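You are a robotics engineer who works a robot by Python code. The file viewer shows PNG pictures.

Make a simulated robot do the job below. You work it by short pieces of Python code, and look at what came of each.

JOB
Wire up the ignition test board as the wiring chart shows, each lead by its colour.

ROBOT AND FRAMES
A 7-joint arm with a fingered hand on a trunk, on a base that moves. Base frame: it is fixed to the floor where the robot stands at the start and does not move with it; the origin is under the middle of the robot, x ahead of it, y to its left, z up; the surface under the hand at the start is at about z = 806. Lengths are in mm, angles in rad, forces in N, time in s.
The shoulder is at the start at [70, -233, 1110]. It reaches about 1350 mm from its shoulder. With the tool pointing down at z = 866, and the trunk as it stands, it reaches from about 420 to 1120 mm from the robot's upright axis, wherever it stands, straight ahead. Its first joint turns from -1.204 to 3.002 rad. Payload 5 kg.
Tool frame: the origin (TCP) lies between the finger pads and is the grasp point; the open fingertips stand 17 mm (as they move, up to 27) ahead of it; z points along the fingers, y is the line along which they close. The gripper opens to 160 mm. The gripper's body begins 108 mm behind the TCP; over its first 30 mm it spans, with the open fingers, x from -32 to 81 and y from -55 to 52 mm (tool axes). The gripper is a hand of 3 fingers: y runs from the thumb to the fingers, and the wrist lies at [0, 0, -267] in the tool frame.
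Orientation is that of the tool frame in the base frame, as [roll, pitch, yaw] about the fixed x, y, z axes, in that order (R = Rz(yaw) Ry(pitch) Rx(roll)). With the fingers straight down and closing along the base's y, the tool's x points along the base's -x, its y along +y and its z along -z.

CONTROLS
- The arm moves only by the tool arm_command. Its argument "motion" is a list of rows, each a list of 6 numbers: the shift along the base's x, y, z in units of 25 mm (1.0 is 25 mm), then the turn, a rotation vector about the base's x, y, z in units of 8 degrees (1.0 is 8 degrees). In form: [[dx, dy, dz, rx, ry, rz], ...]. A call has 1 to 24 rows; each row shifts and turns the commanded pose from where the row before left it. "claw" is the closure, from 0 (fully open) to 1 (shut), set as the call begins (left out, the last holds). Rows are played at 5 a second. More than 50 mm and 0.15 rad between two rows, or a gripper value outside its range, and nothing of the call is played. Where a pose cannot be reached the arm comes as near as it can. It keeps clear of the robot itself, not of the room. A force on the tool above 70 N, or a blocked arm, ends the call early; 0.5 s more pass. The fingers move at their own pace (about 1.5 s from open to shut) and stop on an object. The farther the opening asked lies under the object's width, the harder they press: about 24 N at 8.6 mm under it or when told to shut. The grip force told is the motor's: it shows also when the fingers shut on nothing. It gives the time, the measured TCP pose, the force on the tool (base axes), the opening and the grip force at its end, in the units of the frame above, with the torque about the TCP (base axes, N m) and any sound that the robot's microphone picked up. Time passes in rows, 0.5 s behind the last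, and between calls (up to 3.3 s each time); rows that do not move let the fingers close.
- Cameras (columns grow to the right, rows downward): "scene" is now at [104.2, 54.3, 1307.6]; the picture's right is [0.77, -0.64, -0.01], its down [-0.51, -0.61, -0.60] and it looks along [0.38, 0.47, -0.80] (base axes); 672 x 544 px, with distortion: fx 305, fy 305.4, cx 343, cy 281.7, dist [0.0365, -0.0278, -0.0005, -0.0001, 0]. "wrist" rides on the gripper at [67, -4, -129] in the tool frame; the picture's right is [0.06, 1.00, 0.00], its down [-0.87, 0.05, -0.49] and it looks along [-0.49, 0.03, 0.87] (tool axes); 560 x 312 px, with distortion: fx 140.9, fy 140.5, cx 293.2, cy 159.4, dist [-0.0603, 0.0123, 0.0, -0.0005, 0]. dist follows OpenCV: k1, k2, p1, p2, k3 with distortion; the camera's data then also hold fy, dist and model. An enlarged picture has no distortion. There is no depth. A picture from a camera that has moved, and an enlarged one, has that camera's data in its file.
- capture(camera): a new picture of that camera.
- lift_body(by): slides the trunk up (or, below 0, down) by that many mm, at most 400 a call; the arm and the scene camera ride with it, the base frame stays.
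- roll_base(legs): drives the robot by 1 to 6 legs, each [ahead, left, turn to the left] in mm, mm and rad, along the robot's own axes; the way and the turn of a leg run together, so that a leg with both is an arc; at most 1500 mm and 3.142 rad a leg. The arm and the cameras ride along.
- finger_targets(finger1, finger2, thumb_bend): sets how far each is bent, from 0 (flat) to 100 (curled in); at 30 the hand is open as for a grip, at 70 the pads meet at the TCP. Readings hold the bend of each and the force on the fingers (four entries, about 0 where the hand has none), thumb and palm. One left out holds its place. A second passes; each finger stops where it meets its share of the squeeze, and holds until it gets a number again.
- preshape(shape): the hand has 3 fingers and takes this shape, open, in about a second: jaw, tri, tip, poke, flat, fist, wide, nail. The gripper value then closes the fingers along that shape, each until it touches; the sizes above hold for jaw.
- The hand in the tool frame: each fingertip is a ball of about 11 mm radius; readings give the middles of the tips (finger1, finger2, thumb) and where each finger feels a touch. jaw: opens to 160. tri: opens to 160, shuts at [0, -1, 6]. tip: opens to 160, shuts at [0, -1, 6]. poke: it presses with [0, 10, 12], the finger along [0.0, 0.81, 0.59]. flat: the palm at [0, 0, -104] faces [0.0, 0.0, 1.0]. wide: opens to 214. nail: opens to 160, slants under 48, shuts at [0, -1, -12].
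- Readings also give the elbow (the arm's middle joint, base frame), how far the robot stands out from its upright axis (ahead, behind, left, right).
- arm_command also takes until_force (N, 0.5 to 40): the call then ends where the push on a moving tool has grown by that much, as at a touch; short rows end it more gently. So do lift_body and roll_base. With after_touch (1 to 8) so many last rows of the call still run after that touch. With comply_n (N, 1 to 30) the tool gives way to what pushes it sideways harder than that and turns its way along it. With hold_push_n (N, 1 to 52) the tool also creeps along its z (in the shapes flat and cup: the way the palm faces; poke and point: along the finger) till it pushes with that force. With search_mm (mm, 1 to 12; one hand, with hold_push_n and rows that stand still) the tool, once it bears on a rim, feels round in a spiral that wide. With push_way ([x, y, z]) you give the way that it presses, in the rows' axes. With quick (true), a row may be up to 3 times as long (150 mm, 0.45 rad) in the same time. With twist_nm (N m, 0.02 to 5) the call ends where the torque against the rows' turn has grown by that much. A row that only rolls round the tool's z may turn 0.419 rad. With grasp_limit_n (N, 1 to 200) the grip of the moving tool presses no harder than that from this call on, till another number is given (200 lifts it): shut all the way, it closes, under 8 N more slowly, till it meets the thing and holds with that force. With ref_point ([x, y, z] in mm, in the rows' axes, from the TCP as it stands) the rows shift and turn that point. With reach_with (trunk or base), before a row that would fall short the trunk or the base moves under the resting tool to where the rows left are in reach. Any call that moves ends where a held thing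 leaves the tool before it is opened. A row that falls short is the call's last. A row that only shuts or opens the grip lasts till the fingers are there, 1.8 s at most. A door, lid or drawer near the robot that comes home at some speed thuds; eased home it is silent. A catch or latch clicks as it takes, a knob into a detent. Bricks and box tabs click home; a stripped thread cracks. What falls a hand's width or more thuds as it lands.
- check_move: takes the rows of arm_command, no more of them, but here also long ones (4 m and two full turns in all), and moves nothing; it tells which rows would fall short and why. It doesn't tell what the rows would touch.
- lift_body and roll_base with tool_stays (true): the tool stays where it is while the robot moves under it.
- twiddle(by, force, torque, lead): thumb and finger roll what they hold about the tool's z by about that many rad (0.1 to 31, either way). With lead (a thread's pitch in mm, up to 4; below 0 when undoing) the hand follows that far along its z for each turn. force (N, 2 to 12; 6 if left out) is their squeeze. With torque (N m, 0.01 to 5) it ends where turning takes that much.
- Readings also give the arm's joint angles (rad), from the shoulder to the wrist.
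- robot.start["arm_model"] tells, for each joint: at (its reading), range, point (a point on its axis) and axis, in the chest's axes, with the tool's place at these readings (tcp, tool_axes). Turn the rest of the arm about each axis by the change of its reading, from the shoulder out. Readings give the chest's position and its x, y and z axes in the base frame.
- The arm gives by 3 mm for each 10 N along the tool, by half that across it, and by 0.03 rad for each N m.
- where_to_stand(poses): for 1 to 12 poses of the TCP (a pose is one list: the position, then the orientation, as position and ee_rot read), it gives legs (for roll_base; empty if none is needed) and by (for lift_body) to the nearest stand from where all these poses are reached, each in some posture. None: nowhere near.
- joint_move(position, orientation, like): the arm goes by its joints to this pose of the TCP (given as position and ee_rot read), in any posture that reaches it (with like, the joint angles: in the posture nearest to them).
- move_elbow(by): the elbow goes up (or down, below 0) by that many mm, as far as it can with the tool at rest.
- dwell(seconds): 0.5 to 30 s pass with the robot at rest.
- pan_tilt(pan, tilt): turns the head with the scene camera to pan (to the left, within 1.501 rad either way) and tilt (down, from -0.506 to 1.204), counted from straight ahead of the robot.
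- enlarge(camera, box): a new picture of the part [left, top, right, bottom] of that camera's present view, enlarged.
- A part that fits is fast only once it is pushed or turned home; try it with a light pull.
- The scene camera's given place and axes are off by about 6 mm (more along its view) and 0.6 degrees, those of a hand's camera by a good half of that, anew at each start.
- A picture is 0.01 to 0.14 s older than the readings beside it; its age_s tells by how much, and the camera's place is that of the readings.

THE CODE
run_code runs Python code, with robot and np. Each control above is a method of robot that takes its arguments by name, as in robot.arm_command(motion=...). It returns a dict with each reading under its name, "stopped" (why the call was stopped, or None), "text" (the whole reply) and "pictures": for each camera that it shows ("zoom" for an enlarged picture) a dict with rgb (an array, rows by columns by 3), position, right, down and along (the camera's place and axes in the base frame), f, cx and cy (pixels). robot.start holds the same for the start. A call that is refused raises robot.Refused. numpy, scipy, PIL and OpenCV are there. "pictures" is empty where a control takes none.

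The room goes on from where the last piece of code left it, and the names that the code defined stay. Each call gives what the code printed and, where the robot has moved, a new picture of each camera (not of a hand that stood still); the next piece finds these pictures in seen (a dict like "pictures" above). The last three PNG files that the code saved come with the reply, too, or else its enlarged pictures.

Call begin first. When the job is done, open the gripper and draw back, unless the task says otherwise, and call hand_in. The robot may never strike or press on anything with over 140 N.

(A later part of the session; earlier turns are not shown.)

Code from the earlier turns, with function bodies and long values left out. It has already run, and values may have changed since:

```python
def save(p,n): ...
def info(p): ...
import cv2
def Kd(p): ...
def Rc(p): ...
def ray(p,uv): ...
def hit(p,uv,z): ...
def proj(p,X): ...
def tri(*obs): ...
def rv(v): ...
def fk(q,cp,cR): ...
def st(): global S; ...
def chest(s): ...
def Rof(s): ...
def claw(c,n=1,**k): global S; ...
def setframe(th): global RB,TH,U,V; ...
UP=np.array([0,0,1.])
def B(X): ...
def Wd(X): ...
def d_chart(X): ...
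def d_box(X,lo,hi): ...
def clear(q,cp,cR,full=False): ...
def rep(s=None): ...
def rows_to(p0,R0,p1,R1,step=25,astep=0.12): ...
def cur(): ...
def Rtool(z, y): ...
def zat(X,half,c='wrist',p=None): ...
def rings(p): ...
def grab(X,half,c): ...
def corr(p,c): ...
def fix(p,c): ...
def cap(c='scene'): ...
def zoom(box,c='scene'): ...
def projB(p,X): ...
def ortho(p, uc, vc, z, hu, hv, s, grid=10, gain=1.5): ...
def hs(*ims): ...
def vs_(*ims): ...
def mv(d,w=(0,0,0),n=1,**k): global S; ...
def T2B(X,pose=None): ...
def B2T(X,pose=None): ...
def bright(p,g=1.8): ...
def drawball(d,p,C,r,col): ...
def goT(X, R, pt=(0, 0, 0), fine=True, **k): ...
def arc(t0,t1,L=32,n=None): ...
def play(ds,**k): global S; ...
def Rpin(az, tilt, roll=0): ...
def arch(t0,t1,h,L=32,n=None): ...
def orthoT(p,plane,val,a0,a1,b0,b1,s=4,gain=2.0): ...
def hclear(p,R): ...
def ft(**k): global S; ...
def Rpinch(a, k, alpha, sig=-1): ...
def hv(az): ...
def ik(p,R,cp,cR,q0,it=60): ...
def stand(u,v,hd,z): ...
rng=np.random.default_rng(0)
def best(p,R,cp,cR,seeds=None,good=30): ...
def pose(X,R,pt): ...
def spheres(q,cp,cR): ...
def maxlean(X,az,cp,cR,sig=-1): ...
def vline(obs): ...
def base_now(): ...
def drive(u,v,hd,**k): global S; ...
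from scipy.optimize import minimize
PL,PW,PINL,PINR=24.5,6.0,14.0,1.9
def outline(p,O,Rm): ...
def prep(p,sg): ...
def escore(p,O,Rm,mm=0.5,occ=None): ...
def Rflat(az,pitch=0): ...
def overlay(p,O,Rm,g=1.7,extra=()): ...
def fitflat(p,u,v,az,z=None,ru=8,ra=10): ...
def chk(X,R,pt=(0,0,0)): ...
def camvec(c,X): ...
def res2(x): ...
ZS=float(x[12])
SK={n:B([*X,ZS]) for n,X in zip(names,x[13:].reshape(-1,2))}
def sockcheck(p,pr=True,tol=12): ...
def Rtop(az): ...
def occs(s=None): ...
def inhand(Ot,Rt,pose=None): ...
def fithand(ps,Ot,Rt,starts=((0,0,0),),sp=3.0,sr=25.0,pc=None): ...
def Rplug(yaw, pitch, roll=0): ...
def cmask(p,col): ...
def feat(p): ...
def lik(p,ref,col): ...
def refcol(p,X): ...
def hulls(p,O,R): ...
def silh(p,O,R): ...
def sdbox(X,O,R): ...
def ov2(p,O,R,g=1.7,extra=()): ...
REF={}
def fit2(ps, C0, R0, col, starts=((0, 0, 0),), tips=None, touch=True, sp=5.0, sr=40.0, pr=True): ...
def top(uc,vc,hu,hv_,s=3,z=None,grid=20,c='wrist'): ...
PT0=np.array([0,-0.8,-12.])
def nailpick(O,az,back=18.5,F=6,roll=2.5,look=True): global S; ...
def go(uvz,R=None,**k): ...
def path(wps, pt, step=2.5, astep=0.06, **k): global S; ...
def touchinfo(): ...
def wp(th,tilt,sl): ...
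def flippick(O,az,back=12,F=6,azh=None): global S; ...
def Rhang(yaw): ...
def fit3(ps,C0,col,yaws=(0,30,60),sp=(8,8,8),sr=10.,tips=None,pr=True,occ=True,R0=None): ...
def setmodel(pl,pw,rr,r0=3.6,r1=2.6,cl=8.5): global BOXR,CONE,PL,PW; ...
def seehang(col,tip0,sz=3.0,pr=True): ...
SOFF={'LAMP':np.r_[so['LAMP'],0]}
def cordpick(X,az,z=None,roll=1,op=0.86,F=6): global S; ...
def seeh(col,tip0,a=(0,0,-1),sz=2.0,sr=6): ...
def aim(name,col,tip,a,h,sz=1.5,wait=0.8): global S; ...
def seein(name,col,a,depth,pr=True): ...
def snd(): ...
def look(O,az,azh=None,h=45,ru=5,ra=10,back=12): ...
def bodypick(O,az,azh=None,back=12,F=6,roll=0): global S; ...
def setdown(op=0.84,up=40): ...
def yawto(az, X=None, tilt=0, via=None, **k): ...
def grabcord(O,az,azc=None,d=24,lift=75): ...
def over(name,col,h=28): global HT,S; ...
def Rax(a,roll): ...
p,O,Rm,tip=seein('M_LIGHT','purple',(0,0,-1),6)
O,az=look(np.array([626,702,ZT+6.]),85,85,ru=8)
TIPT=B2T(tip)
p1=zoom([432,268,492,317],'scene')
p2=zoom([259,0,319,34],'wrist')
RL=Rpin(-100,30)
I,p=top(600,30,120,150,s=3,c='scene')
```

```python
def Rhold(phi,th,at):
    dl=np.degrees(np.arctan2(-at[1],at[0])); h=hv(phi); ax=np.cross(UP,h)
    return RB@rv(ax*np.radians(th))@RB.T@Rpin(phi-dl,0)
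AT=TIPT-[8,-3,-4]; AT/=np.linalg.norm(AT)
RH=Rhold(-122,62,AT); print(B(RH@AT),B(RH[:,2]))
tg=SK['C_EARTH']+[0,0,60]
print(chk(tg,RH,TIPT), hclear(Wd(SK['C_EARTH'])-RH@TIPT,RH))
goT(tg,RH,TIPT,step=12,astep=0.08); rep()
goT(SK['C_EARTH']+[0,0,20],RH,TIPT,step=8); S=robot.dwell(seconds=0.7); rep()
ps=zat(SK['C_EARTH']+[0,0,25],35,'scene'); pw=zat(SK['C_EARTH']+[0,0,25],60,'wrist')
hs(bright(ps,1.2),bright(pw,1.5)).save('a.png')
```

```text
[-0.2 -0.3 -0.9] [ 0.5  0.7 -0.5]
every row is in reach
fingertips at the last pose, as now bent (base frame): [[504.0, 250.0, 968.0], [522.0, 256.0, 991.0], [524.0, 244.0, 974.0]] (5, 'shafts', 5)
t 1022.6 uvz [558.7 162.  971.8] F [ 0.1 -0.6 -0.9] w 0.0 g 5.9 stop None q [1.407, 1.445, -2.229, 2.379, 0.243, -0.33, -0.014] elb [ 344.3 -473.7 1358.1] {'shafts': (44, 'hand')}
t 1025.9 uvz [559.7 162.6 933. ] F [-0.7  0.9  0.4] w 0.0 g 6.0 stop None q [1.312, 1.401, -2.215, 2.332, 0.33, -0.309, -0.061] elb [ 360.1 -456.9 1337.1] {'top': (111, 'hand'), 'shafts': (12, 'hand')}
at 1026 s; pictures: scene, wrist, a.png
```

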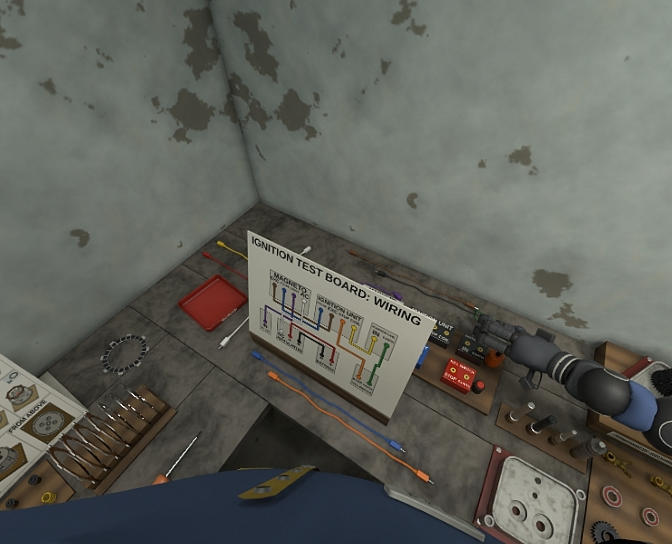

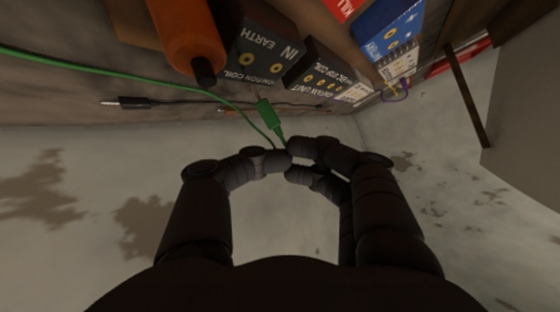

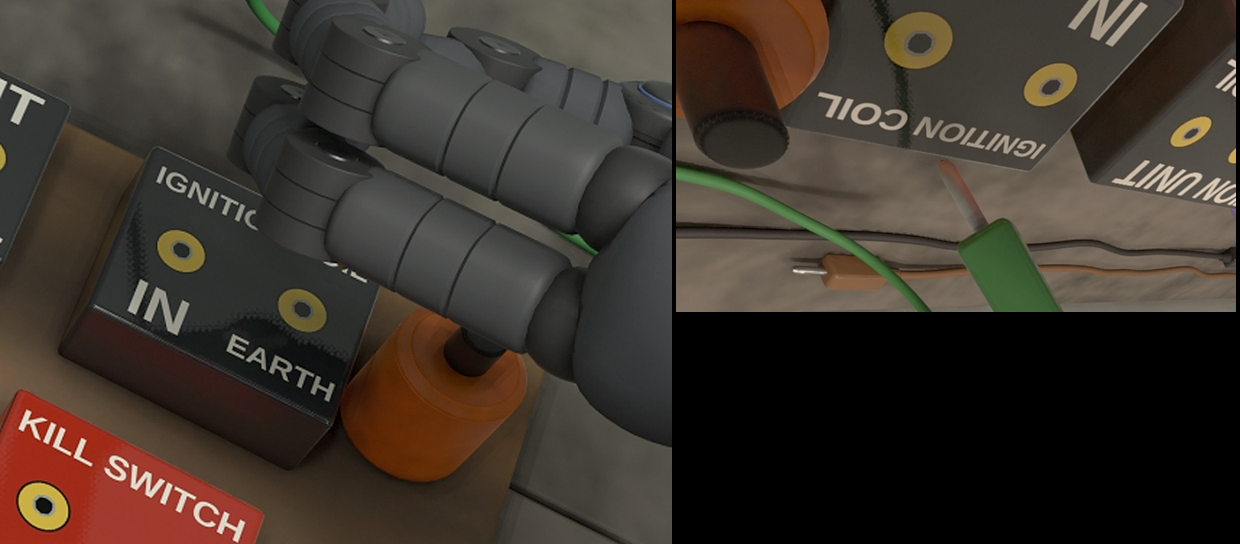

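```python
RH=Rhold(-113,62,AT); name='C_EARTH'; col='green'
goT(SK[name]+[0,0,14],RH,TIPT,step=6,astep=0.05); S=robot.dwell(seconds=0.7)
def fitheld(col,tip0,a0,sp=5,sr=10,half=47):
    # fit about a prior pose (tip0, axis a0)
    a0=np.array(a0,float); C0=tip0-a0*26; p=zat(tip0-a0*16,half,'wrist')
    L=lik(p,REF[col,'wrist'],col).astype(np.float32); m=np.zeros(L.shape,np.uint8); al=np.array(p['along'])
    for o in occs():
        c=projB(p,o[:3])[0]; cv2.circle(m,(int(c[0]),int(c[1])),int(o[3]*p['f']/((Wd(o[:3])-p['position'])@al)),1,-1)
    L=np.where(m>0,np.maximum(L,-0.03),L)/(p['f']/((Wd(C0)-p['position'])@al))**2
    e1=np.cross(a0,[1,0,0.01]); e1/=np.linalg.norm(e1); e2=np.cross(a0,e1); R0=np.array([a0,e1,e2]).T; sp=np.ones(3)*sp
    def mk(x): R=rv(np.radians(e1*x[3]*3+e2*x[4]*3))@rv(a0*np.radians(x[5]*8))@R0; return C0+x[:3]+R[:,0]*PL/2,R
    def f(x): return 0.5*((x[:3]/sp)**2).sum()+0.5*((x[3:5]*3/sr)**2).sum()-float((L*silh(p,*mk(x))).sum())
    res=[]
    for y0 in (0,30,60):
        x=np.r_[0,0,0,0,0,y0/8.]
        for mm in (4.0,2.0,1.0,0.7):
            r=minimize(f,x,method='Nelder-Mead',options=dict(initial_simplex=np.r_[[x],x+np.eye(6)*mm*rng.choice([-1,1],6)],xatol=0.05,fatol=0.05,maxfev=400)); x=r.x
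        res.append((r.fun,x))
    s,x=min(res,key=lambda r:r[0]); O,R=mk(x); return p,O,R,O+R[:,0]*PINL,-s
for i in range(2):
    p,O,Rm,tip,sc=fitheld(col,T2B(TIPT),B(RH@AT)); print(tip-SK[name],B2T(tip),Rm[:,0].round(2),round(sc))
print(sockcheck(p,False,5)); ov2(p,O,Rm,1.5,[SK[name]]).save('a.png'); rep()
```

```text
Traceback (most recent call last):
  File "code126", line 2, in <module>
    goT(SK[name]+[0,0,14],RH,TIPT,step=6,astep=0.05); S=robot.dwell(seconds=0.7)
    ~~~^^^^^^^^^^^^^^^^^^^^^^^^^^^^^^^^^^^^^^^^^^^^^
  File "code22", line 7, in goT
    go(tgt,R,**k)
    ~~^^^^^^^^^^^
  File "code66", line 5, in go
    _go(uvz,R,**k)
    ~~~^^^^^^^^^^^
  File "code30", line 13, in go
    if hc[0]<min(hmin,hclear(p0,R0)[0]-1): raise Exception(f'hand clearance {hc}')
                                           ^^^^^^^^^^^^^^^^^^^^^^^^^^^^^^^^^^^^^^^
Exception: hand clearance (4, 'shafts', 5)
at 1026 s; pictures: none, as the robot has not moved
```

```python
def fitheld(col,tip0,a0,sp=5,sr=10,half=47):
    # fit about a prior pose (tip0, axis a0)
    a0=np.array(a0,float); C0=tip0-a0*26; p=zat(tip0-a0*16,half,'wrist')
    L=lik(p,REF[col,'wrist'],col).astype(np.float32); m=np.zeros(L.shape,np.uint8); al=np.array(p['along'])
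    for o in occs():
        c=projB(p,o[:3])[0]; cv2.circle(m,(int(c[0]),int(c[1])),int(o[3]*p['f']/((Wd(o[:3])-p['position'])@al)),1,-1)
    L=np.where(m>0,np.maximum(L,-0.03),L)/(p['f']/((Wd(C0)-p['position'])@al))**2
    e1=np.cross(a0,[1,0,0.01]); e1/=np.linalg.norm(e1); e2=np.cross(a0,e1); R0=np.array([a0,e1,e2]).T; sp=np.ones(3)*sp
    def mk(x): R=rv(np.radians(e1*x[3]*3+e2*x[4]*3))@rv(a0*np.radians(x[5]*8))@R0; return C0+x[:3]+R[:,0]*PL/2,R
    def f(x): return 0.5*((x[:3]/sp)**2).sum()+0.5*((x[3:5]*3/sr)**2).sum()-float((L*silh(p,*mk(x))).sum())
    res=[]
    for y0 in (0,30,60):
        x=np.r_[0,0,0,0,0,y0/8.]
        for mm in (4.0,2.0,1.0,0.7):
            r=minimize(f,x,method='Nelder-Mead',options=dict(initial_simplex=np.r_[[x],x+np.eye(6)*mm*rng.choice([-1,1],6)],xatol=0.05,fatol=0.05,maxfev=400)); x=r.x
        res.append((r.fun,x))
    s,x=min(res,key=lambda r:r[0]); O,R=mk(x); return p,O,R,O+R[:,0]*PINL,-s
for phi in (-95,-105,-122,-135,-145):
    R=Rhold(phi,62,AT); p0=Wd(SK[name])-R@TIPT
    print(phi,'cam',B(p0+R@[67,-4,-129]),'wrist',B(p0+R@[0,0,-267]),hclear(p0,R))
print(B(cap('scene')['position']))
p=zoom([490,385,620,490]); save(p,'a.png')
```

```text
-95 cam [505.   26.5 918.2] wrist [ 524.1  -68.6 1037.1] (30, 'shafts', 5)
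-105 cam [486.9  34.3 918.2] wrist [ 489.2  -62.6 1037.1] (12, 'shafts', 5)
-122 cam [460.2  54.4 918.2] wrist [ 434.   -39.  1037.1] (5, 'shafts', 5)
-135 cam [444.4  74.6 918.2] wrist [ 397.9  -10.5 1037.1] (25, 'shafts', 3)
-145 cam [435.6  92.2 918.2] wrist [ 375.    16.5 1037.1] (24, 'shafts', 3)
[  42.7  255.7 1591.7]
at 1026 s; pictures: a.png
```

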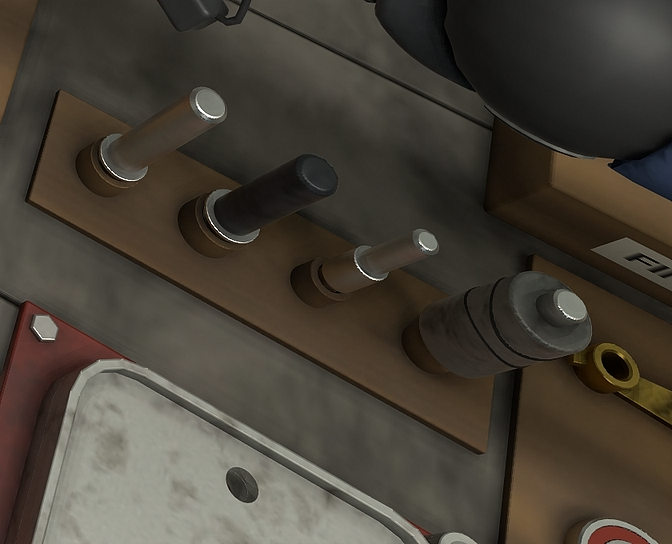

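```python
RH=Rhold(-140,62,AT)
goT(SK[name]+[0,0,24],Rhold(-131,62,AT),TIPT,step=6,astep=0.05,fine=False)
goT(SK[name]+[0,0,12],RH,TIPT,step=6,astep=0.05); S=robot.dwell(seconds=0.7)
for i in range(2):
    p,O,Rm,tip,sc=fitheld(col,T2B(TIPT),B(RH@AT)); print(tip-SK[name],B2T(tip),Rm[:,0].round(2),round(sc))
print(sockcheck(p,False,5)); ov2(p,O,Rm,1.5,[SK[name]]).save('a.png'); rep()
```

```text
[ 3.8 -4.1 12.9] [ 61.3 -35.9   0.8] [-0.2 -0.3 -0.9] 354
[-7.6 -9.5 19.9] [ 62.3 -32.8 -13.3] [-0.5 -0.5 -0.7] 358
{}
t 1029.6 uvz [566.9 153.8 923.9] F [-0.2  0.2 -0.3] w 0.0 g 6.5 stop None q [1.059, 1.3, -2.105, 2.393, 0.693, -0.654, -0.188] elb [ 388.7 -435.4 1288.1] {'top': (101, 'hand'), 'shafts': (33, 'hand')}
at 1031 s; pictures: scene, wrist, a.png
```

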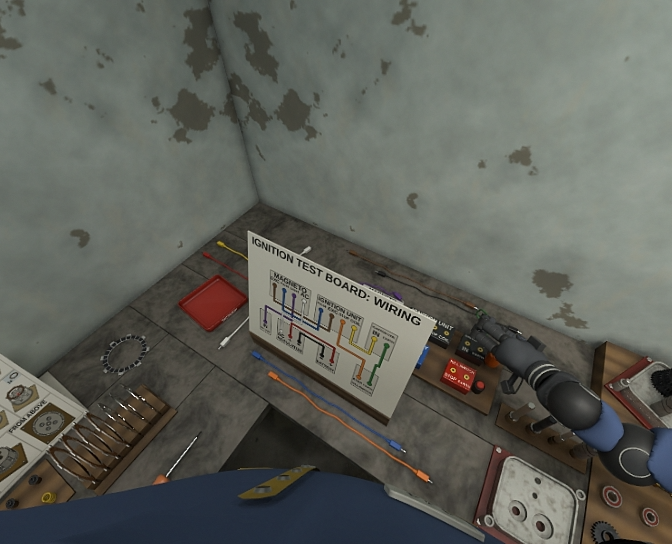

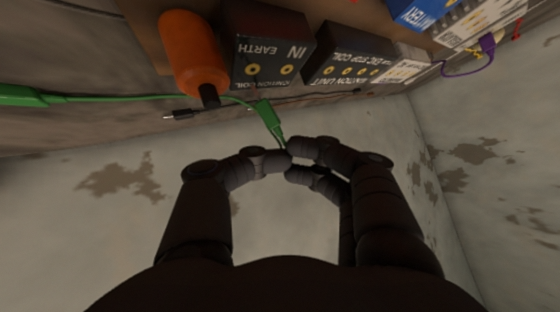

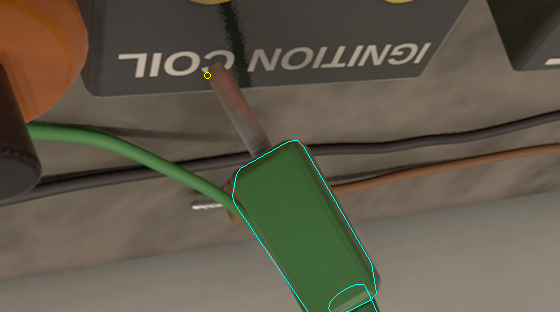

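```python
def tipfix(p,uv,T0):
    # nearest point to the prior tool-frame tip T0 on the ray through pixel uv
    o=np.array(p['position']); v=ray(p,uv); v=v/np.linalg.norm(v); X=Wd(T2B(T0)); return B2T(B(o+v*((X-o)@v)))
TIP=tipfix(p,(213,67),TIPT); print(TIP)
BX=[215,62,309,114]
def mom(p,col):
    m=(lik(p,REF[col,'wrist'],col)>0).astype(np.uint8); m=cv2.morphologyEx(m,cv2.MORPH_OPEN,cv2.getStructuringElement(cv2.MORPH_ELLIPSE,(31,31)))
    M=cv2.moments(m); ys,xs=np.nonzero(m); return np.round([M['m10']/M['m00'],M['m01']/M['m00'],M['m00']/100,ys.min()],1)
goT(SK[name]+[0,0,6],RH,TIP,step=4); ims=[]
for i in range(6):
    S=robot.dwell(seconds=0.6); p=zoom(BX,'wrist'); print(T2B(TIP)-SK[name],mom(p,col),B(S['mean force']) if 'mean force' in S else B(S['force']))
    ims.append(bright(p,1.5))
    if i<5: mv([0,0,-1.6])
vs_(hs(ims[0],ims[2]),hs(ims[3],ims[4]),hs(ims[5])).save('a.png')
```

```text
[ 62.  -35.1   0.2]
[-1.   0.1  6.4] [301.4 272.6  72.7 222. ] [ 0.   0.  -0.2]
[-1.5 -0.2  3.9] [301.4 272.5  73.  222. ] [ 0.2 -0.3 -0.3]
[-0.4 -0.1  2.7] [301.5 272.6  72.9 222. ] [-0.   0.3  0.2]
[-1.2  0.1  1.7] [301.6 272.7  72.7 222. ] [ 0.  -0.1  0. ]
[-1.3  0.6  0.1] [280.  219.1  91.7   0. ] [ 0.1 -0.1  0.2]
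[-1.1  0.1 -1.5] [277.2 210.7  95.    0. ] [-0.2  0.4  0.6]
at 1043 s; pictures: scene, wrist, a.png
```

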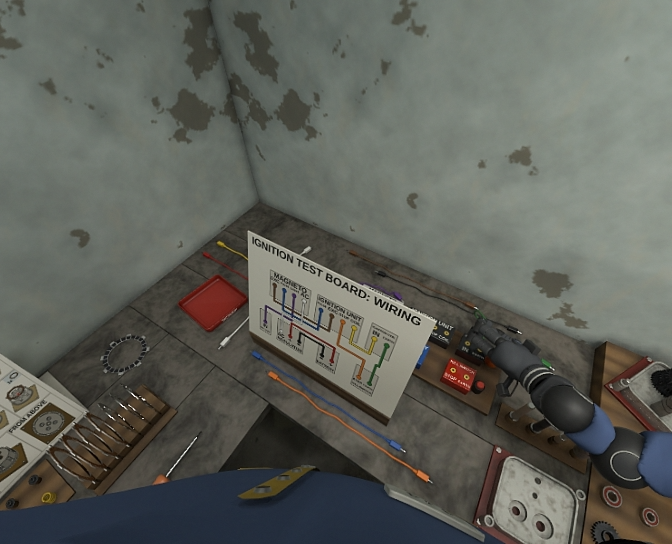

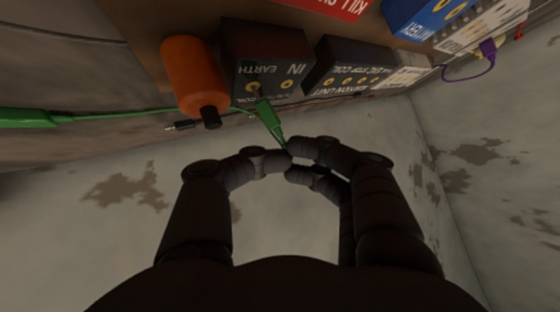

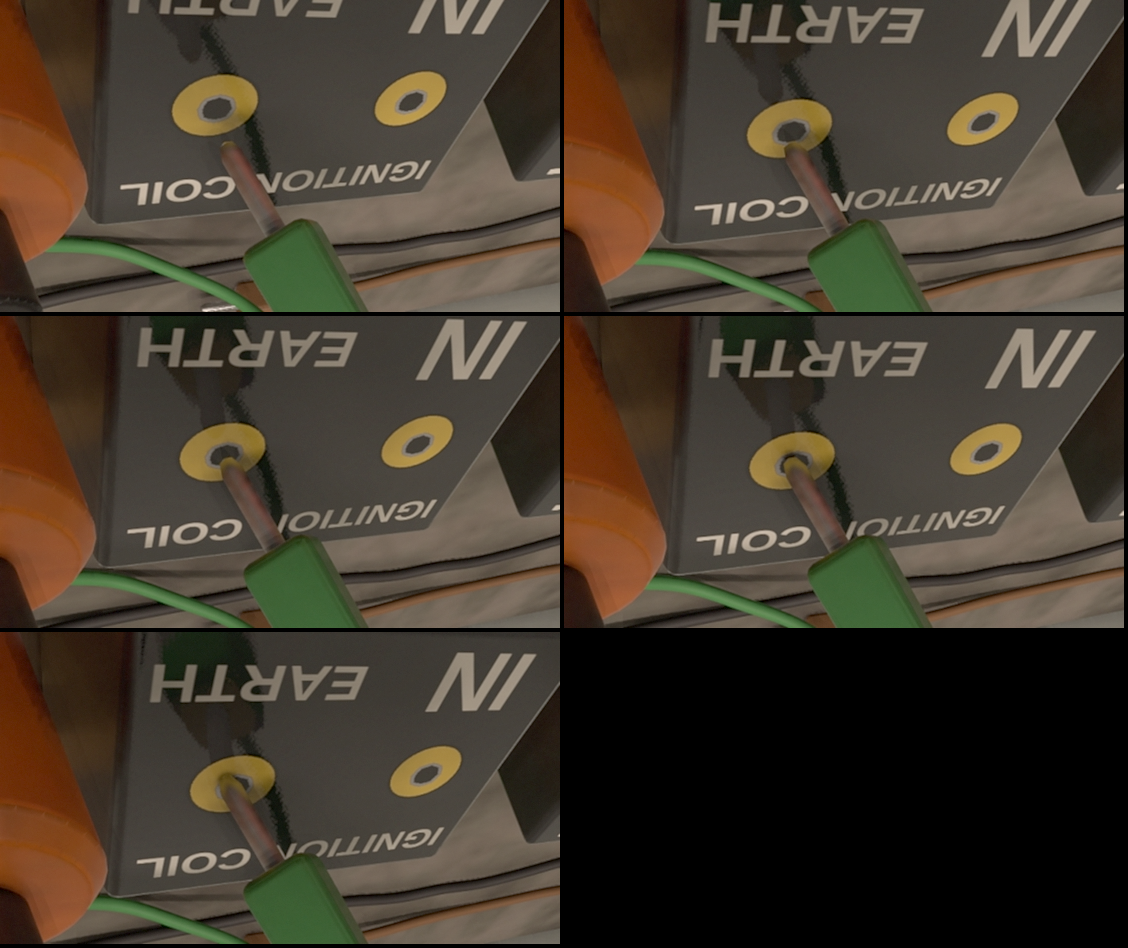

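```python
Xb=B(hit(p,(230,150),ZS+2)); Xh=B(hit(p,(234,153),ZS)); print('ball',Xb-SK[name],'hole',Xh-SK[name],'ball tool',B2T(Xb))
d=Xh-Xb; d[2]=0
mv([0,0,3]); mv(d); S=robot.dwell(seconds=0.5); ims=[bright(zoom(BX,'wrist'),1.5)]
for i in range(3):
    mv([0,0,-2.2]); S=robot.dwell(seconds=0.6); p=zoom(BX,'wrist'); print(T2B(TIP)-SK[name],B(S['force'])); ims.append(bright(p,1.5))
vs_(hs(*ims[:2]),hs(*ims[2:])).save('a.png')
```

```text
ball [-5.8 -1.9  2. ] hole [-2.1  0.2  0. ] ball tool [ 62.  -33.4  -5.8]
[ 1.3  1.9 -0.4] [-0.5  0.2 -0.3]
[ 2.3  1.4 -2.4] [0.1 0.1 0.1]
[ 4.3  2.2 -3.1] [-0.1  1.   2.7]
at 1048 s; pictures: scene, wrist, a.png
```

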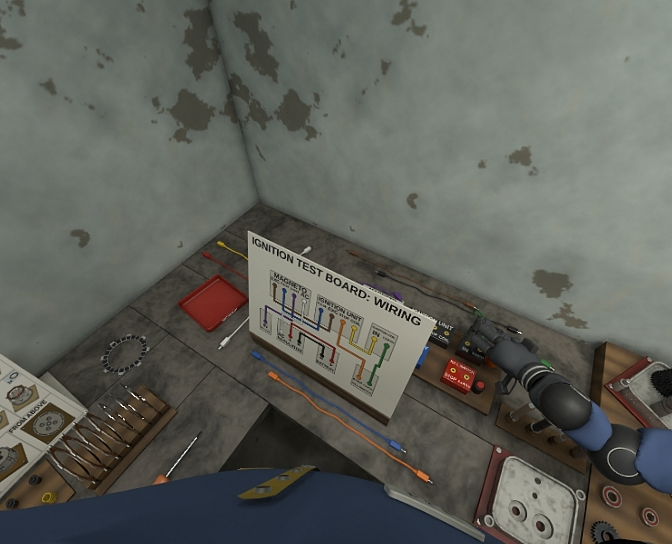

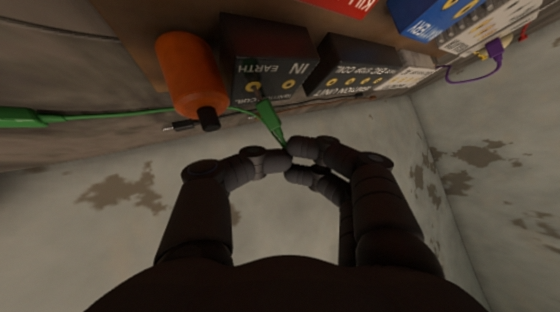

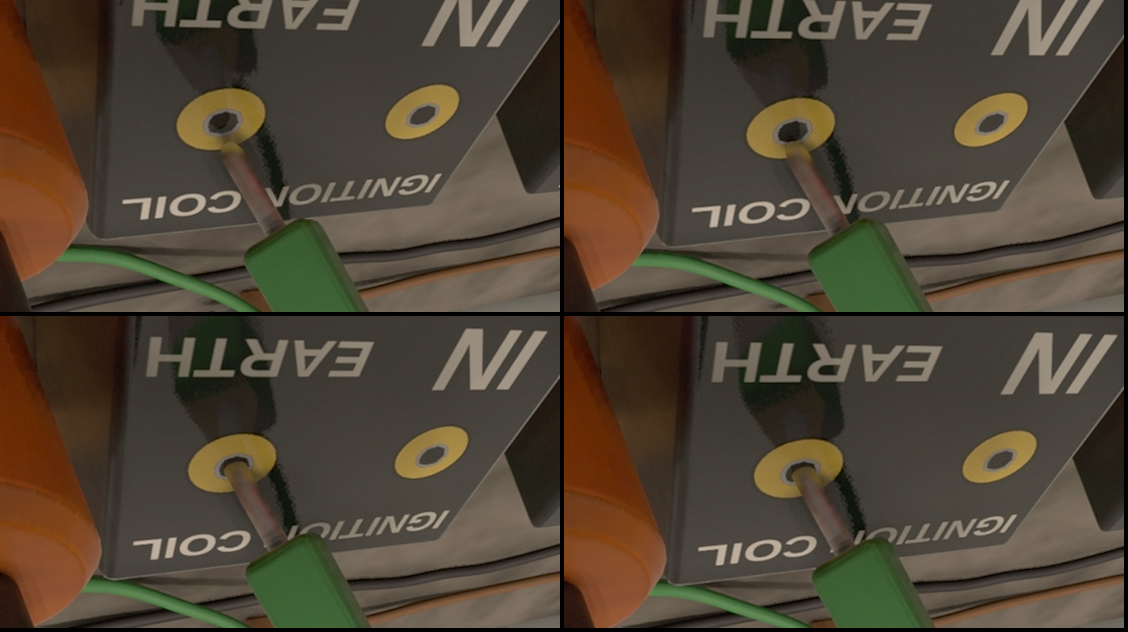

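```python
PV=np.array([8,-3,-4.]); c=SK[name]+[-1.5,0.2,0]
def fz(t=0.6):
    global S
    S=robot.dwell(seconds=t); k=[k for k in S if 'mean' in k]; return B(S[k[0]] if k else S['force'])
print([k for k in S]); r0=T2B(PV)-c; print(r0,np.linalg.norm(r0)); Lp=np.linalg.norm(r0); ims=[]
for f,dep in ((0.75,0.5),(0.5,1.5),(0.28,3.5),(0.12,5.5)):
    h=r0[:2]*f; tg=c+np.r_[h,np.sqrt((Lp-dep)**2-h@h)]
    mv(tg-T2B(PV),n=4); F=fz(); print(T2B(PV)-c,F); ims.append(bright(zat(c+[0,0,18],55,'wrist'),1.5))
vs_(hs(*ims[:2]),hs(*ims[2:])).save('a.png')
```

```text
['stopped', 'text', 'time', 'position', 'ee_rot', 'force', 'mean force', 'wrist_torque', 'width', 'grasp_force', 'shape', 'bend', 'finger forces', 'fingertips', 'joint angles', 'elbow', 'trunk travel left (down, up)', 'robot x, y, heading', 'stands out', 'chest position', 'chest axes', 'head pan, tilt', 'stops so far', 'pictures']
[23.4 21.4 54.1] 62.700972197033956
[15.2 15.1 55.1] [0.4 0.6 2.3]
[13.  10.5 60. ] [ 0.  -0.5 -0.2]
[ 5.4  5.2 57.2] [-0.2  0.2  1.4]
[ 2.2  2.1 57.9] [0.4 0.2 0.8]
at 1056 s; pictures: scene, wrist, a.png
```

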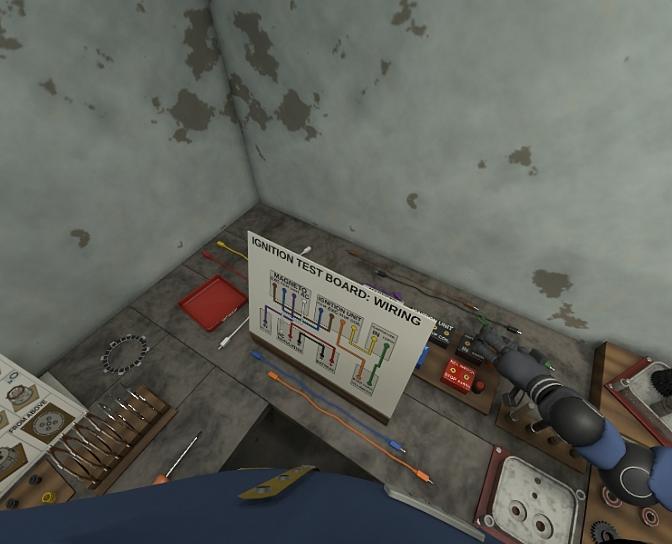

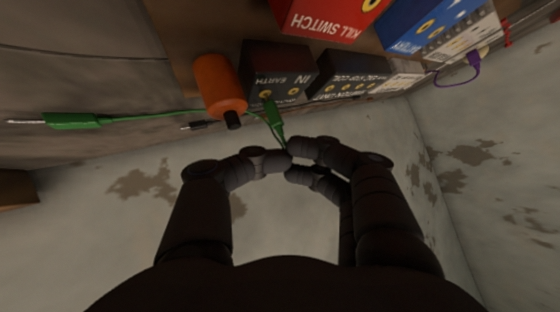

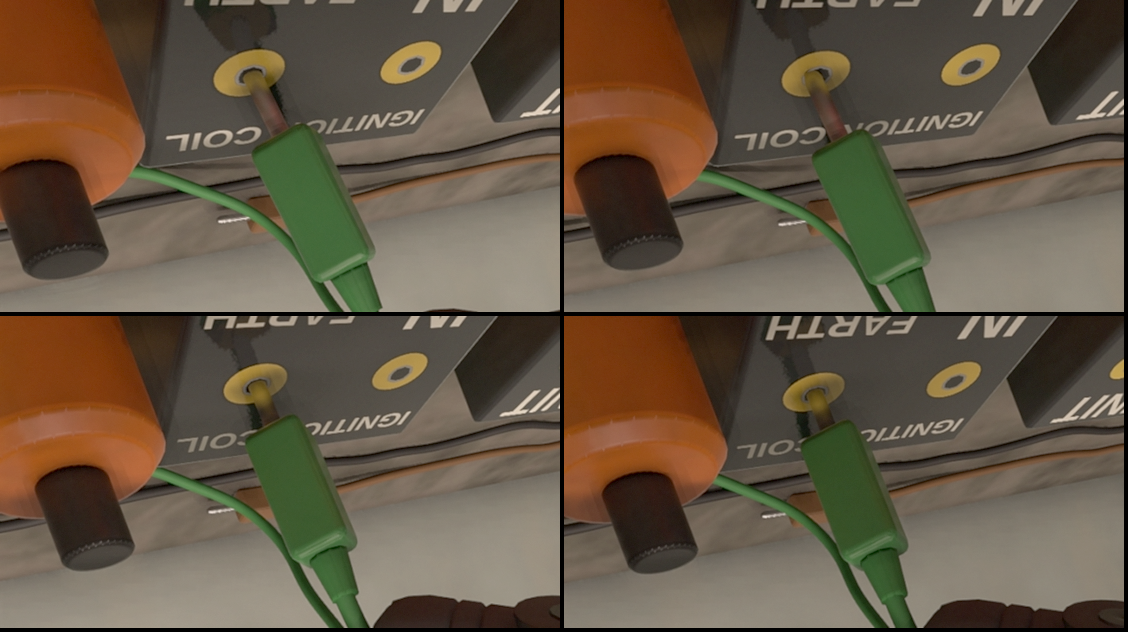

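```python
ims=[]
for i in range(4):
    tg=c+np.r_[1,1,T2B(PV)[2]-c[2]-1.8]; mv(tg-T2B(PV),n=2); F=fz(); print(T2B(PV)-c,F,snd()); ims.append(bright(zat(c+[0,0,18],55,'wrist'),1.5))
    if F[2]>7: break
vs_(hs(*ims[:2]),hs(*ims[2:])).save('a.png') if len(ims)>2 else hs(*ims).save('a.png')
```

```text
[ 1.2  2.6 57.9] [0.1 0.6 2.3] []
[ 1.   0.4 54.1] [-0.1  0.3  3.4] []
[-0.2  2.8 52.8] [-0.1 -0.   3.2] []
[ 1.5  0.  52.2] [0.  0.  1.2] []
at 1062 s; pictures: scene, wrist, a.png
```

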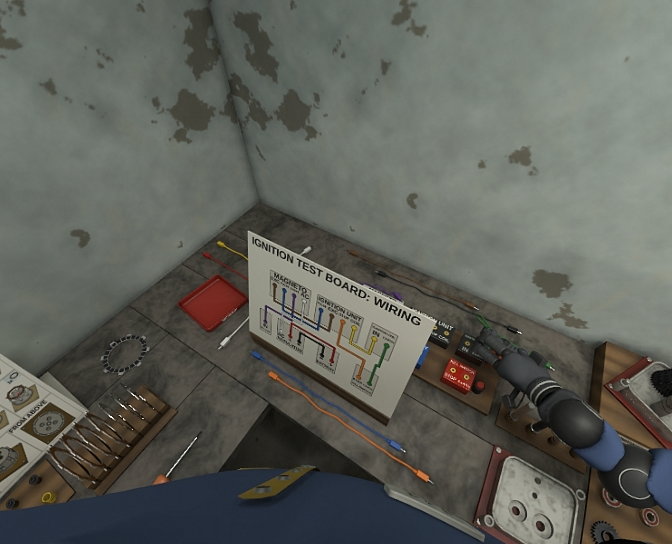

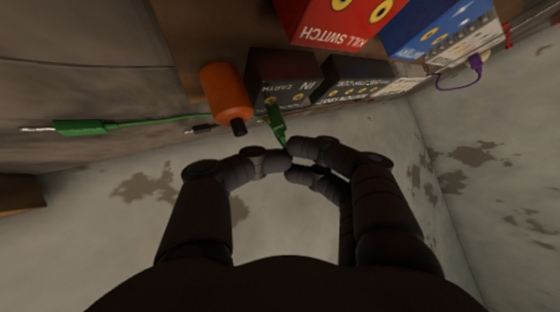

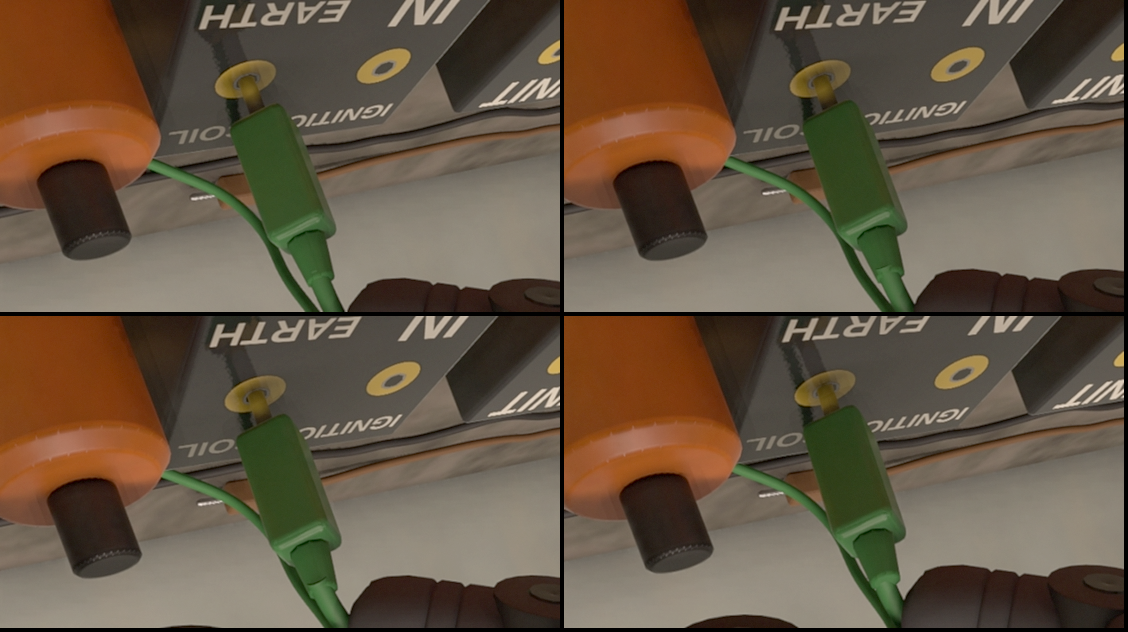

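```python
mv([0,0,2.5],n=2); claw(0.9,3); claw(0.72,3); S=robot.dwell(seconds=0.5)
i1=bright(zat(c+[0,0,25],70,'wrist'),1.5)
mv(-B(RH[:,2])*35+[0,0,10],n=6); S=robot.dwell(seconds=0.5)
i2=bright(zat(c+[0,0,25],60,'wrist'),1.5)
mv([0,0,70],n=6); ps=zat(c+[0,0,25],50,'scene')
hs(vs_(i1,i2),bright(ps,1.2)).save('a.png'); rep()
```

```text
t 1068.8 uvz [526.3 116.2 977.1] F [-0.1  0.2  0.5] w 47.0 g 0.1 stop None q [0.869, 1.445, -1.925, 2.512, 0.668, -0.625, -0.251] elb [ 326.  -480.9 1328.5] {'shafts': (45, 'hand')}
at 1069 s; pictures: scene, wrist, a.png
```

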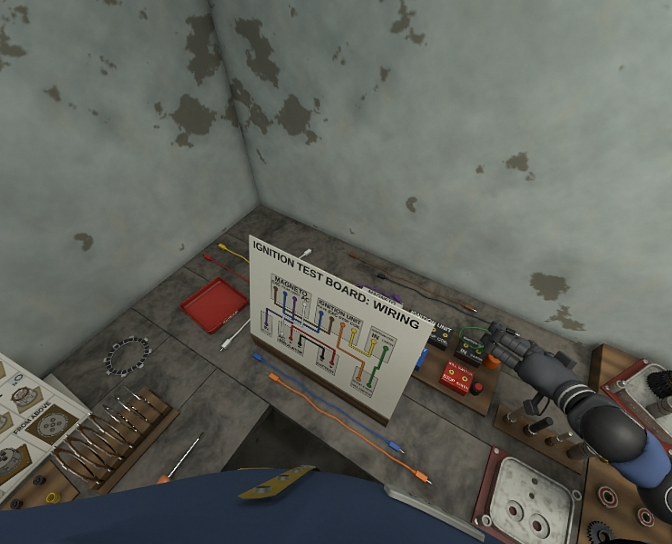

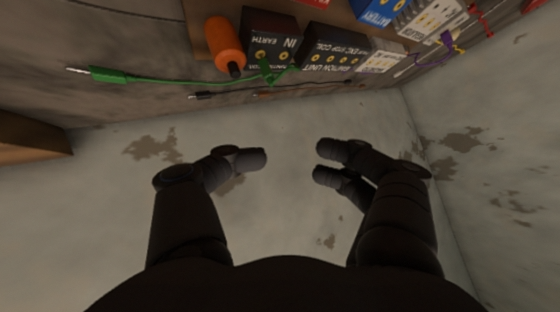

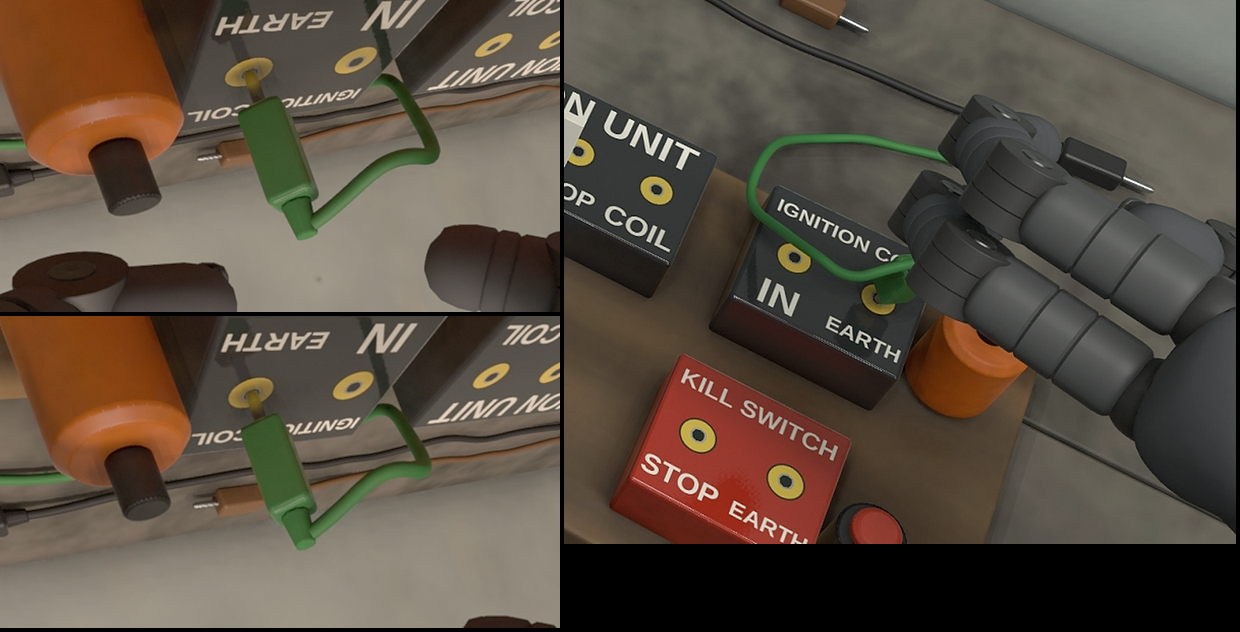

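```python
def fitin(name,col,ps=None,depth=7,sd=1.5,pr=True):
    # plug whose pin stands in the socket: lean, yaw, depth
    c=SK[name]+SOFF.get(name,np.zeros(3)); p=ps or zat(c+[0,0,18],47,'wrist')
    L=lik(p,REF[col,'wrist'],col).astype(np.float32); m=np.zeros(L.shape,np.uint8); al=np.array(p['along'])
    for o in occs():
        q=projB(p,o[:3])[0]; cv2.circle(m,(int(q[0]),int(q[1])),int(o[3]*p['f']/((Wd(o[:3])-p['position'])@al)),1,-1)
    L=np.where(m>0,np.maximum(L,-0.03),L)/(p['f']/((Wd(c+[0,0,18])-p['position'])@al))**2
    def mk(x): R=rv(np.radians([x[3]*3,x[4]*3,0]))@Rhang(x[5]*8); return c+[x[0],x[1],0]-R[:,0]*(PINL-depth-x[2]),R
    def f(x): return 0.5*((x[:3]/[0.5,0.5,sd])**2).sum()+0.5*((x[3:5]*3/5)**2).sum()-float((L*silh(p,*mk(x))).sum())
    res=[]
    for y0 in (0,30,60):
        x=np.r_[0,0,0,0,0,y0/8.]
        for mm in (3.0,1.5,0.7):
            r=minimize(f,x,method='Nelder-Mead',options=dict(initial_simplex=np.r_[[x],x+np.eye(6)*mm*rng.choice([-1,1],6)],xatol=0.05,fatol=0.05,maxfev=400)); x=r.x
        res.append((r.fun,x))
    s,x=min(res,key=lambda r:r[0]); O,R=mk(x); tp=O-R[:,0]*32
    if pr: print('in: score',round(-s),'depth',round(depth+x[2],1),'xy',x[:2],'top',tp-c)
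    return p,O,R,tp
def NPt(): return np.array([0,S['fingertips'][2][1]+1.5,-2.5])
def prepress(name,col,az=-90):
    global S,RP
    RP=Rpin(az,0); claw(0.86,2); goT(SK[name]+[0,0,115],RP,NPt(),step=14,astep=0.1,fine=False); goT(SK[name]+[0,0,78],RP,NPt(),step=10); S=robot.dwell(seconds=0.5)
    p=zat(SK[name]+[0,0,10],70,'wrist'); so=sockcheck(p,False,5)
    if so: SOFF[name]=np.r_[np.mean(list(so.values()),0),0]
    print('soff',SOFF.get(name),list(so)); p,O,R,tp=fitin(name,col); globals()['IMP']=ov2(p,O,R,1.5,[tp]); return tp
tp=prepress(name,col); IMP.save('a.png'); rep()
```

```text
soff None []
in: score 242 depth 4.8 xy [0.1 0. ] top [-3.5  0.9 41. ]
t 1079.0 uvz [520.2 131.7 923. ] F [ 0.4 -0.4  0.2] w 22.8 g 0.0 stop None q [1.553, 0.937, -1.939, 2.244, -1.274, -0.248, 0.051] elb [ 553.1 -267.7 1412.6] {'shafts': (89, 'hand')}
at 1079 s; pictures: scene, wrist, a.png
```

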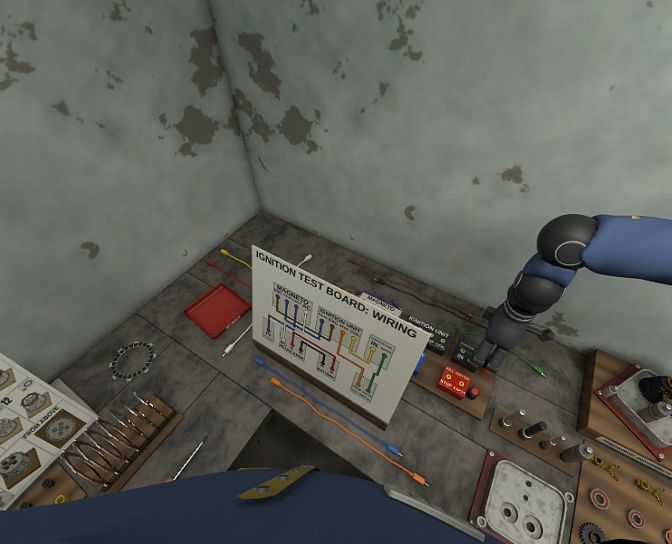

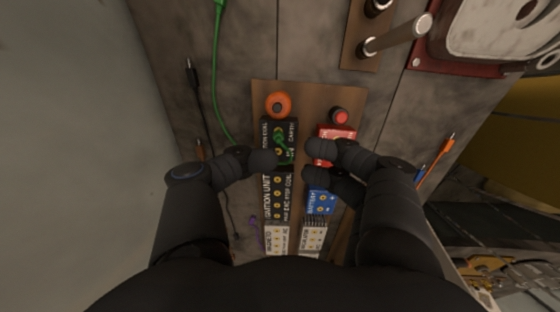

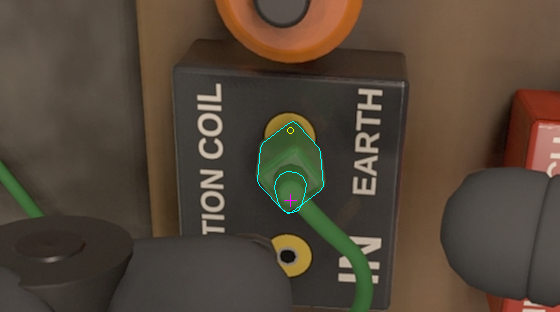

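```python
def press(name,col,tp,fmax=36):
    global S
    c=SK[name]+SOFF.get(name,np.zeros(3)); NP=NPt(); d0=(tp-c)[:2]
    goT(np.r_[tp[:2],c[2]+47],RP,NP,step=8); log=[]; ok=False
    S=mv([0,0,-8],n=6,until_force=2.5); z=T2B(NP)[2]-c[2]; log.append((round(z,1),'touch' if S['stopped'] else 'none')); first=True
    for i in range(12):
        X=T2B(NP); d=np.array([0,0,-1.6])
        if i<3: d[:2]=np.clip((c[:2]+d0*(0.66-0.22*i))-X[:2],-1.2,1.2)
        mv(d,n=2); h=snd(); F=B(S['force']); z=T2B(NP)[2]-c[2]; log.append((round(z,1),round(F[2],1)))
        if any('snap' in x for x in h): ok=True; break
        if F[2]>fmax or z<29 or S['stopped']: break
    print(name,'SNAP' if ok else 'NO SNAP',log,h,'xy',(T2B(NP)-c)[:2])
    mv([0,0,8],n=2); goT(c+[0,12,78],RP,NP,step=10); S=robot.dwell(seconds=0.5)
    p,O,R,tp=fitin(name,col,depth=12,sd=4); globals()['IMP']=ov2(p,O,R,1.5,[tp]); return ok
press(name,col,tp); IMP.save('a.png')
```

```text
C_EARTH NO SNAP [(np.float64(43.9), 'touch'), (np.float64(43.0), np.float64(3.3)), (np.float64(42.0), np.float64(6.5)), (np.float64(41.8), np.float64(8.3)), (np.float64(39.7), np.float64(9.6)), (np.float64(39.9), np.float64(12.0)), (np.float64(39.7), np.float64(14.3)), (np.float64(39.0), np.float64(16.5)), (np.float64(37.8), np.float64(20.4)), (np.float64(37.8), np.float64(21.8)), (np.float64(36.5), np.float64(24.7)), (np.float64(36.5), np.float64(26.8)), (np.float64(36.3), np.float64(30.2))] [] xy [2.1 1.2]
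t 1092.8 uvz [517.8 142.  916.8] F [ 0.6 -0.5  0.6] w 23.4 g 0.1 stop None q [1.539, 0.911, -1.927, 2.231, -1.281, -0.237, 0.073] elb [ 559.  -255.2 1410.2] {'wall': (117, 'upper'), 'shafts': (96, 'hand')}
Traceback (most recent call last):
  File "code135", line 15, in <module>
    press(name,col,tp); IMP.save('a.png')
    ~~~~~^^^^^^^^^^^^^
  File "code135", line 13, in press
    mv([0,0,8],n=2); goT(c+[0,12,78],RP,NP,step=10); S=robot.dwell(seconds=0.5)
                     ~~~^^^^^^^^^^^^^^^^^^^^^^^^^^^
  File "code22", line 7, in goT
    go(tgt,R,**k)
    ~~^^^^^^^^^^^
  File "code66", line 9, in go
    if e>7 or a>0.05: rep(); raise Exception(f'fell short {e:.0f} mm {a:.2f} rad')
                             ^^^^^^^^^^^^^^^^^^^^^^^^^^^^^^^^^^^^^^^^^^^^^^^^^^^^^
Exception: fell short 8 mm 0.01 rad
at 1093 s; pictures: scene, wrist
```

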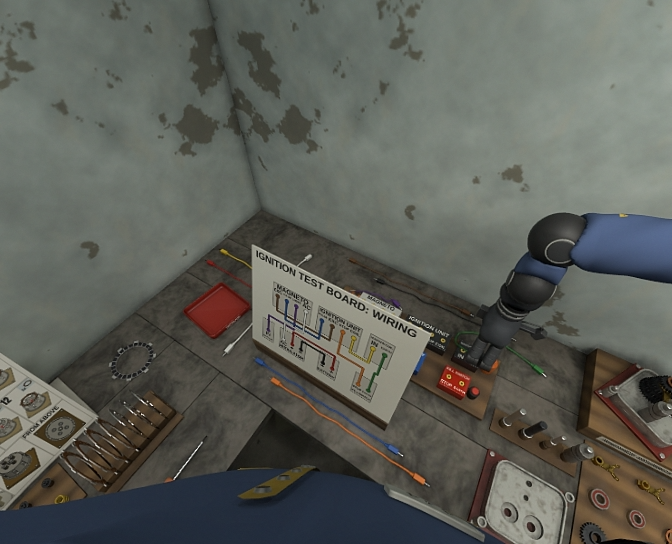

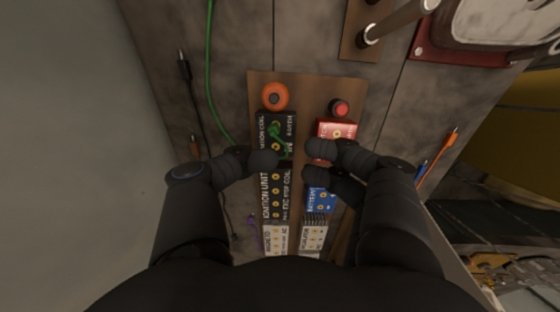

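```python
goT(c+[0,-45,90],RP,NPt(),step=10); S=robot.dwell(seconds=0.5)
goT(c+[70,-20,110],RP,NPt(),step=10); S=robot.dwell(seconds=0.5)
p,O,R,tp=fitin(name,col,depth=10,sd=4); ps=zat(c+[0,0,15],30,'scene')
hs(vs_(ov2(p,O,R,1.5,[tp]),bright(p,1.5)),bright(ps,1.3)).save('a.png')
```

```text
in: score 0 depth 8.4 xy [-0.3 -0.2] top [ 0.5  0.2 37.5]
at 1098 s; pictures: scene, wrist, a.png
```

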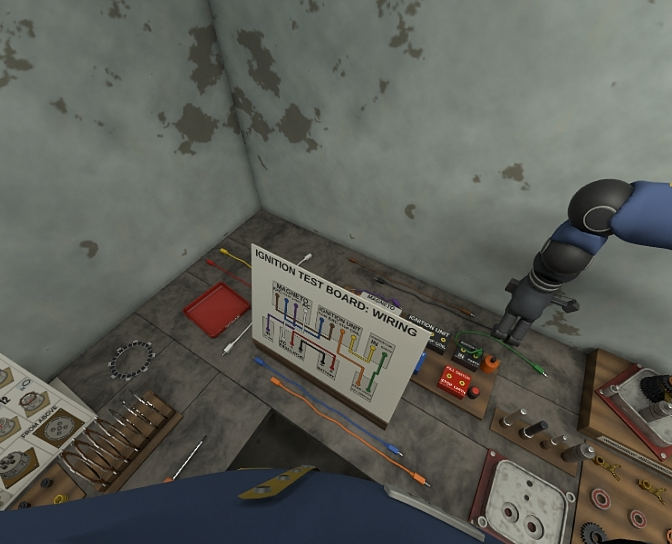

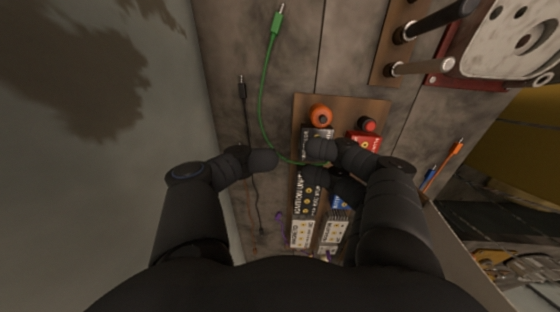

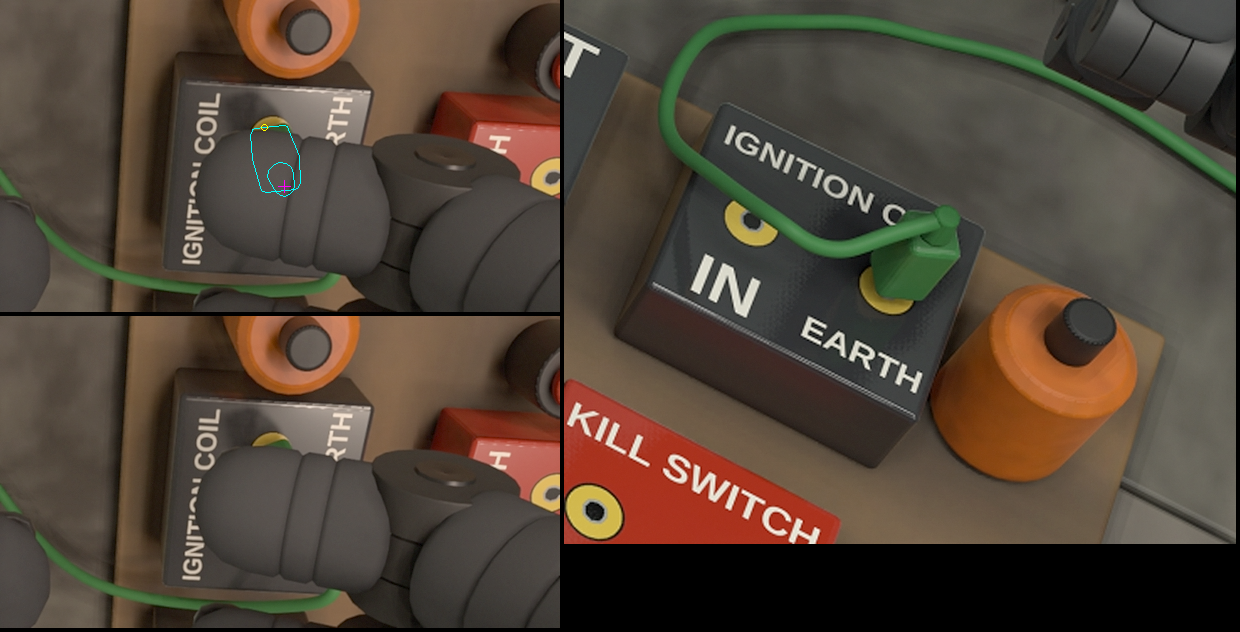

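```python
goT(c+[0,10,110],RP,NPt(),step=12,fine=False); goT(c+[0,0,78],RP,NPt(),step=10); S=robot.dwell(seconds=0.5)
p,O,R,tp=fitin(name,col,depth=8,sd=4); 
Xs,res=tri((ps,(946-564,214)),(p,projB(p,tp)[0])); print(B(Xs)-c,res)
hs(vs_(ov2(p,O,R,1.5,[tp]),bright(p,1.5)),ov2(ps,O,R,1.3,[tp,c])).save('a.png')
```

```text
in: score 252 depth 7.9 xy [-0.2 -0.7] top [ 0.3  0.9 38.1]
[ 1.8 -0.  40.8] [0.5 0.5]
at 1102 s; pictures: scene, wrist, a.png
```

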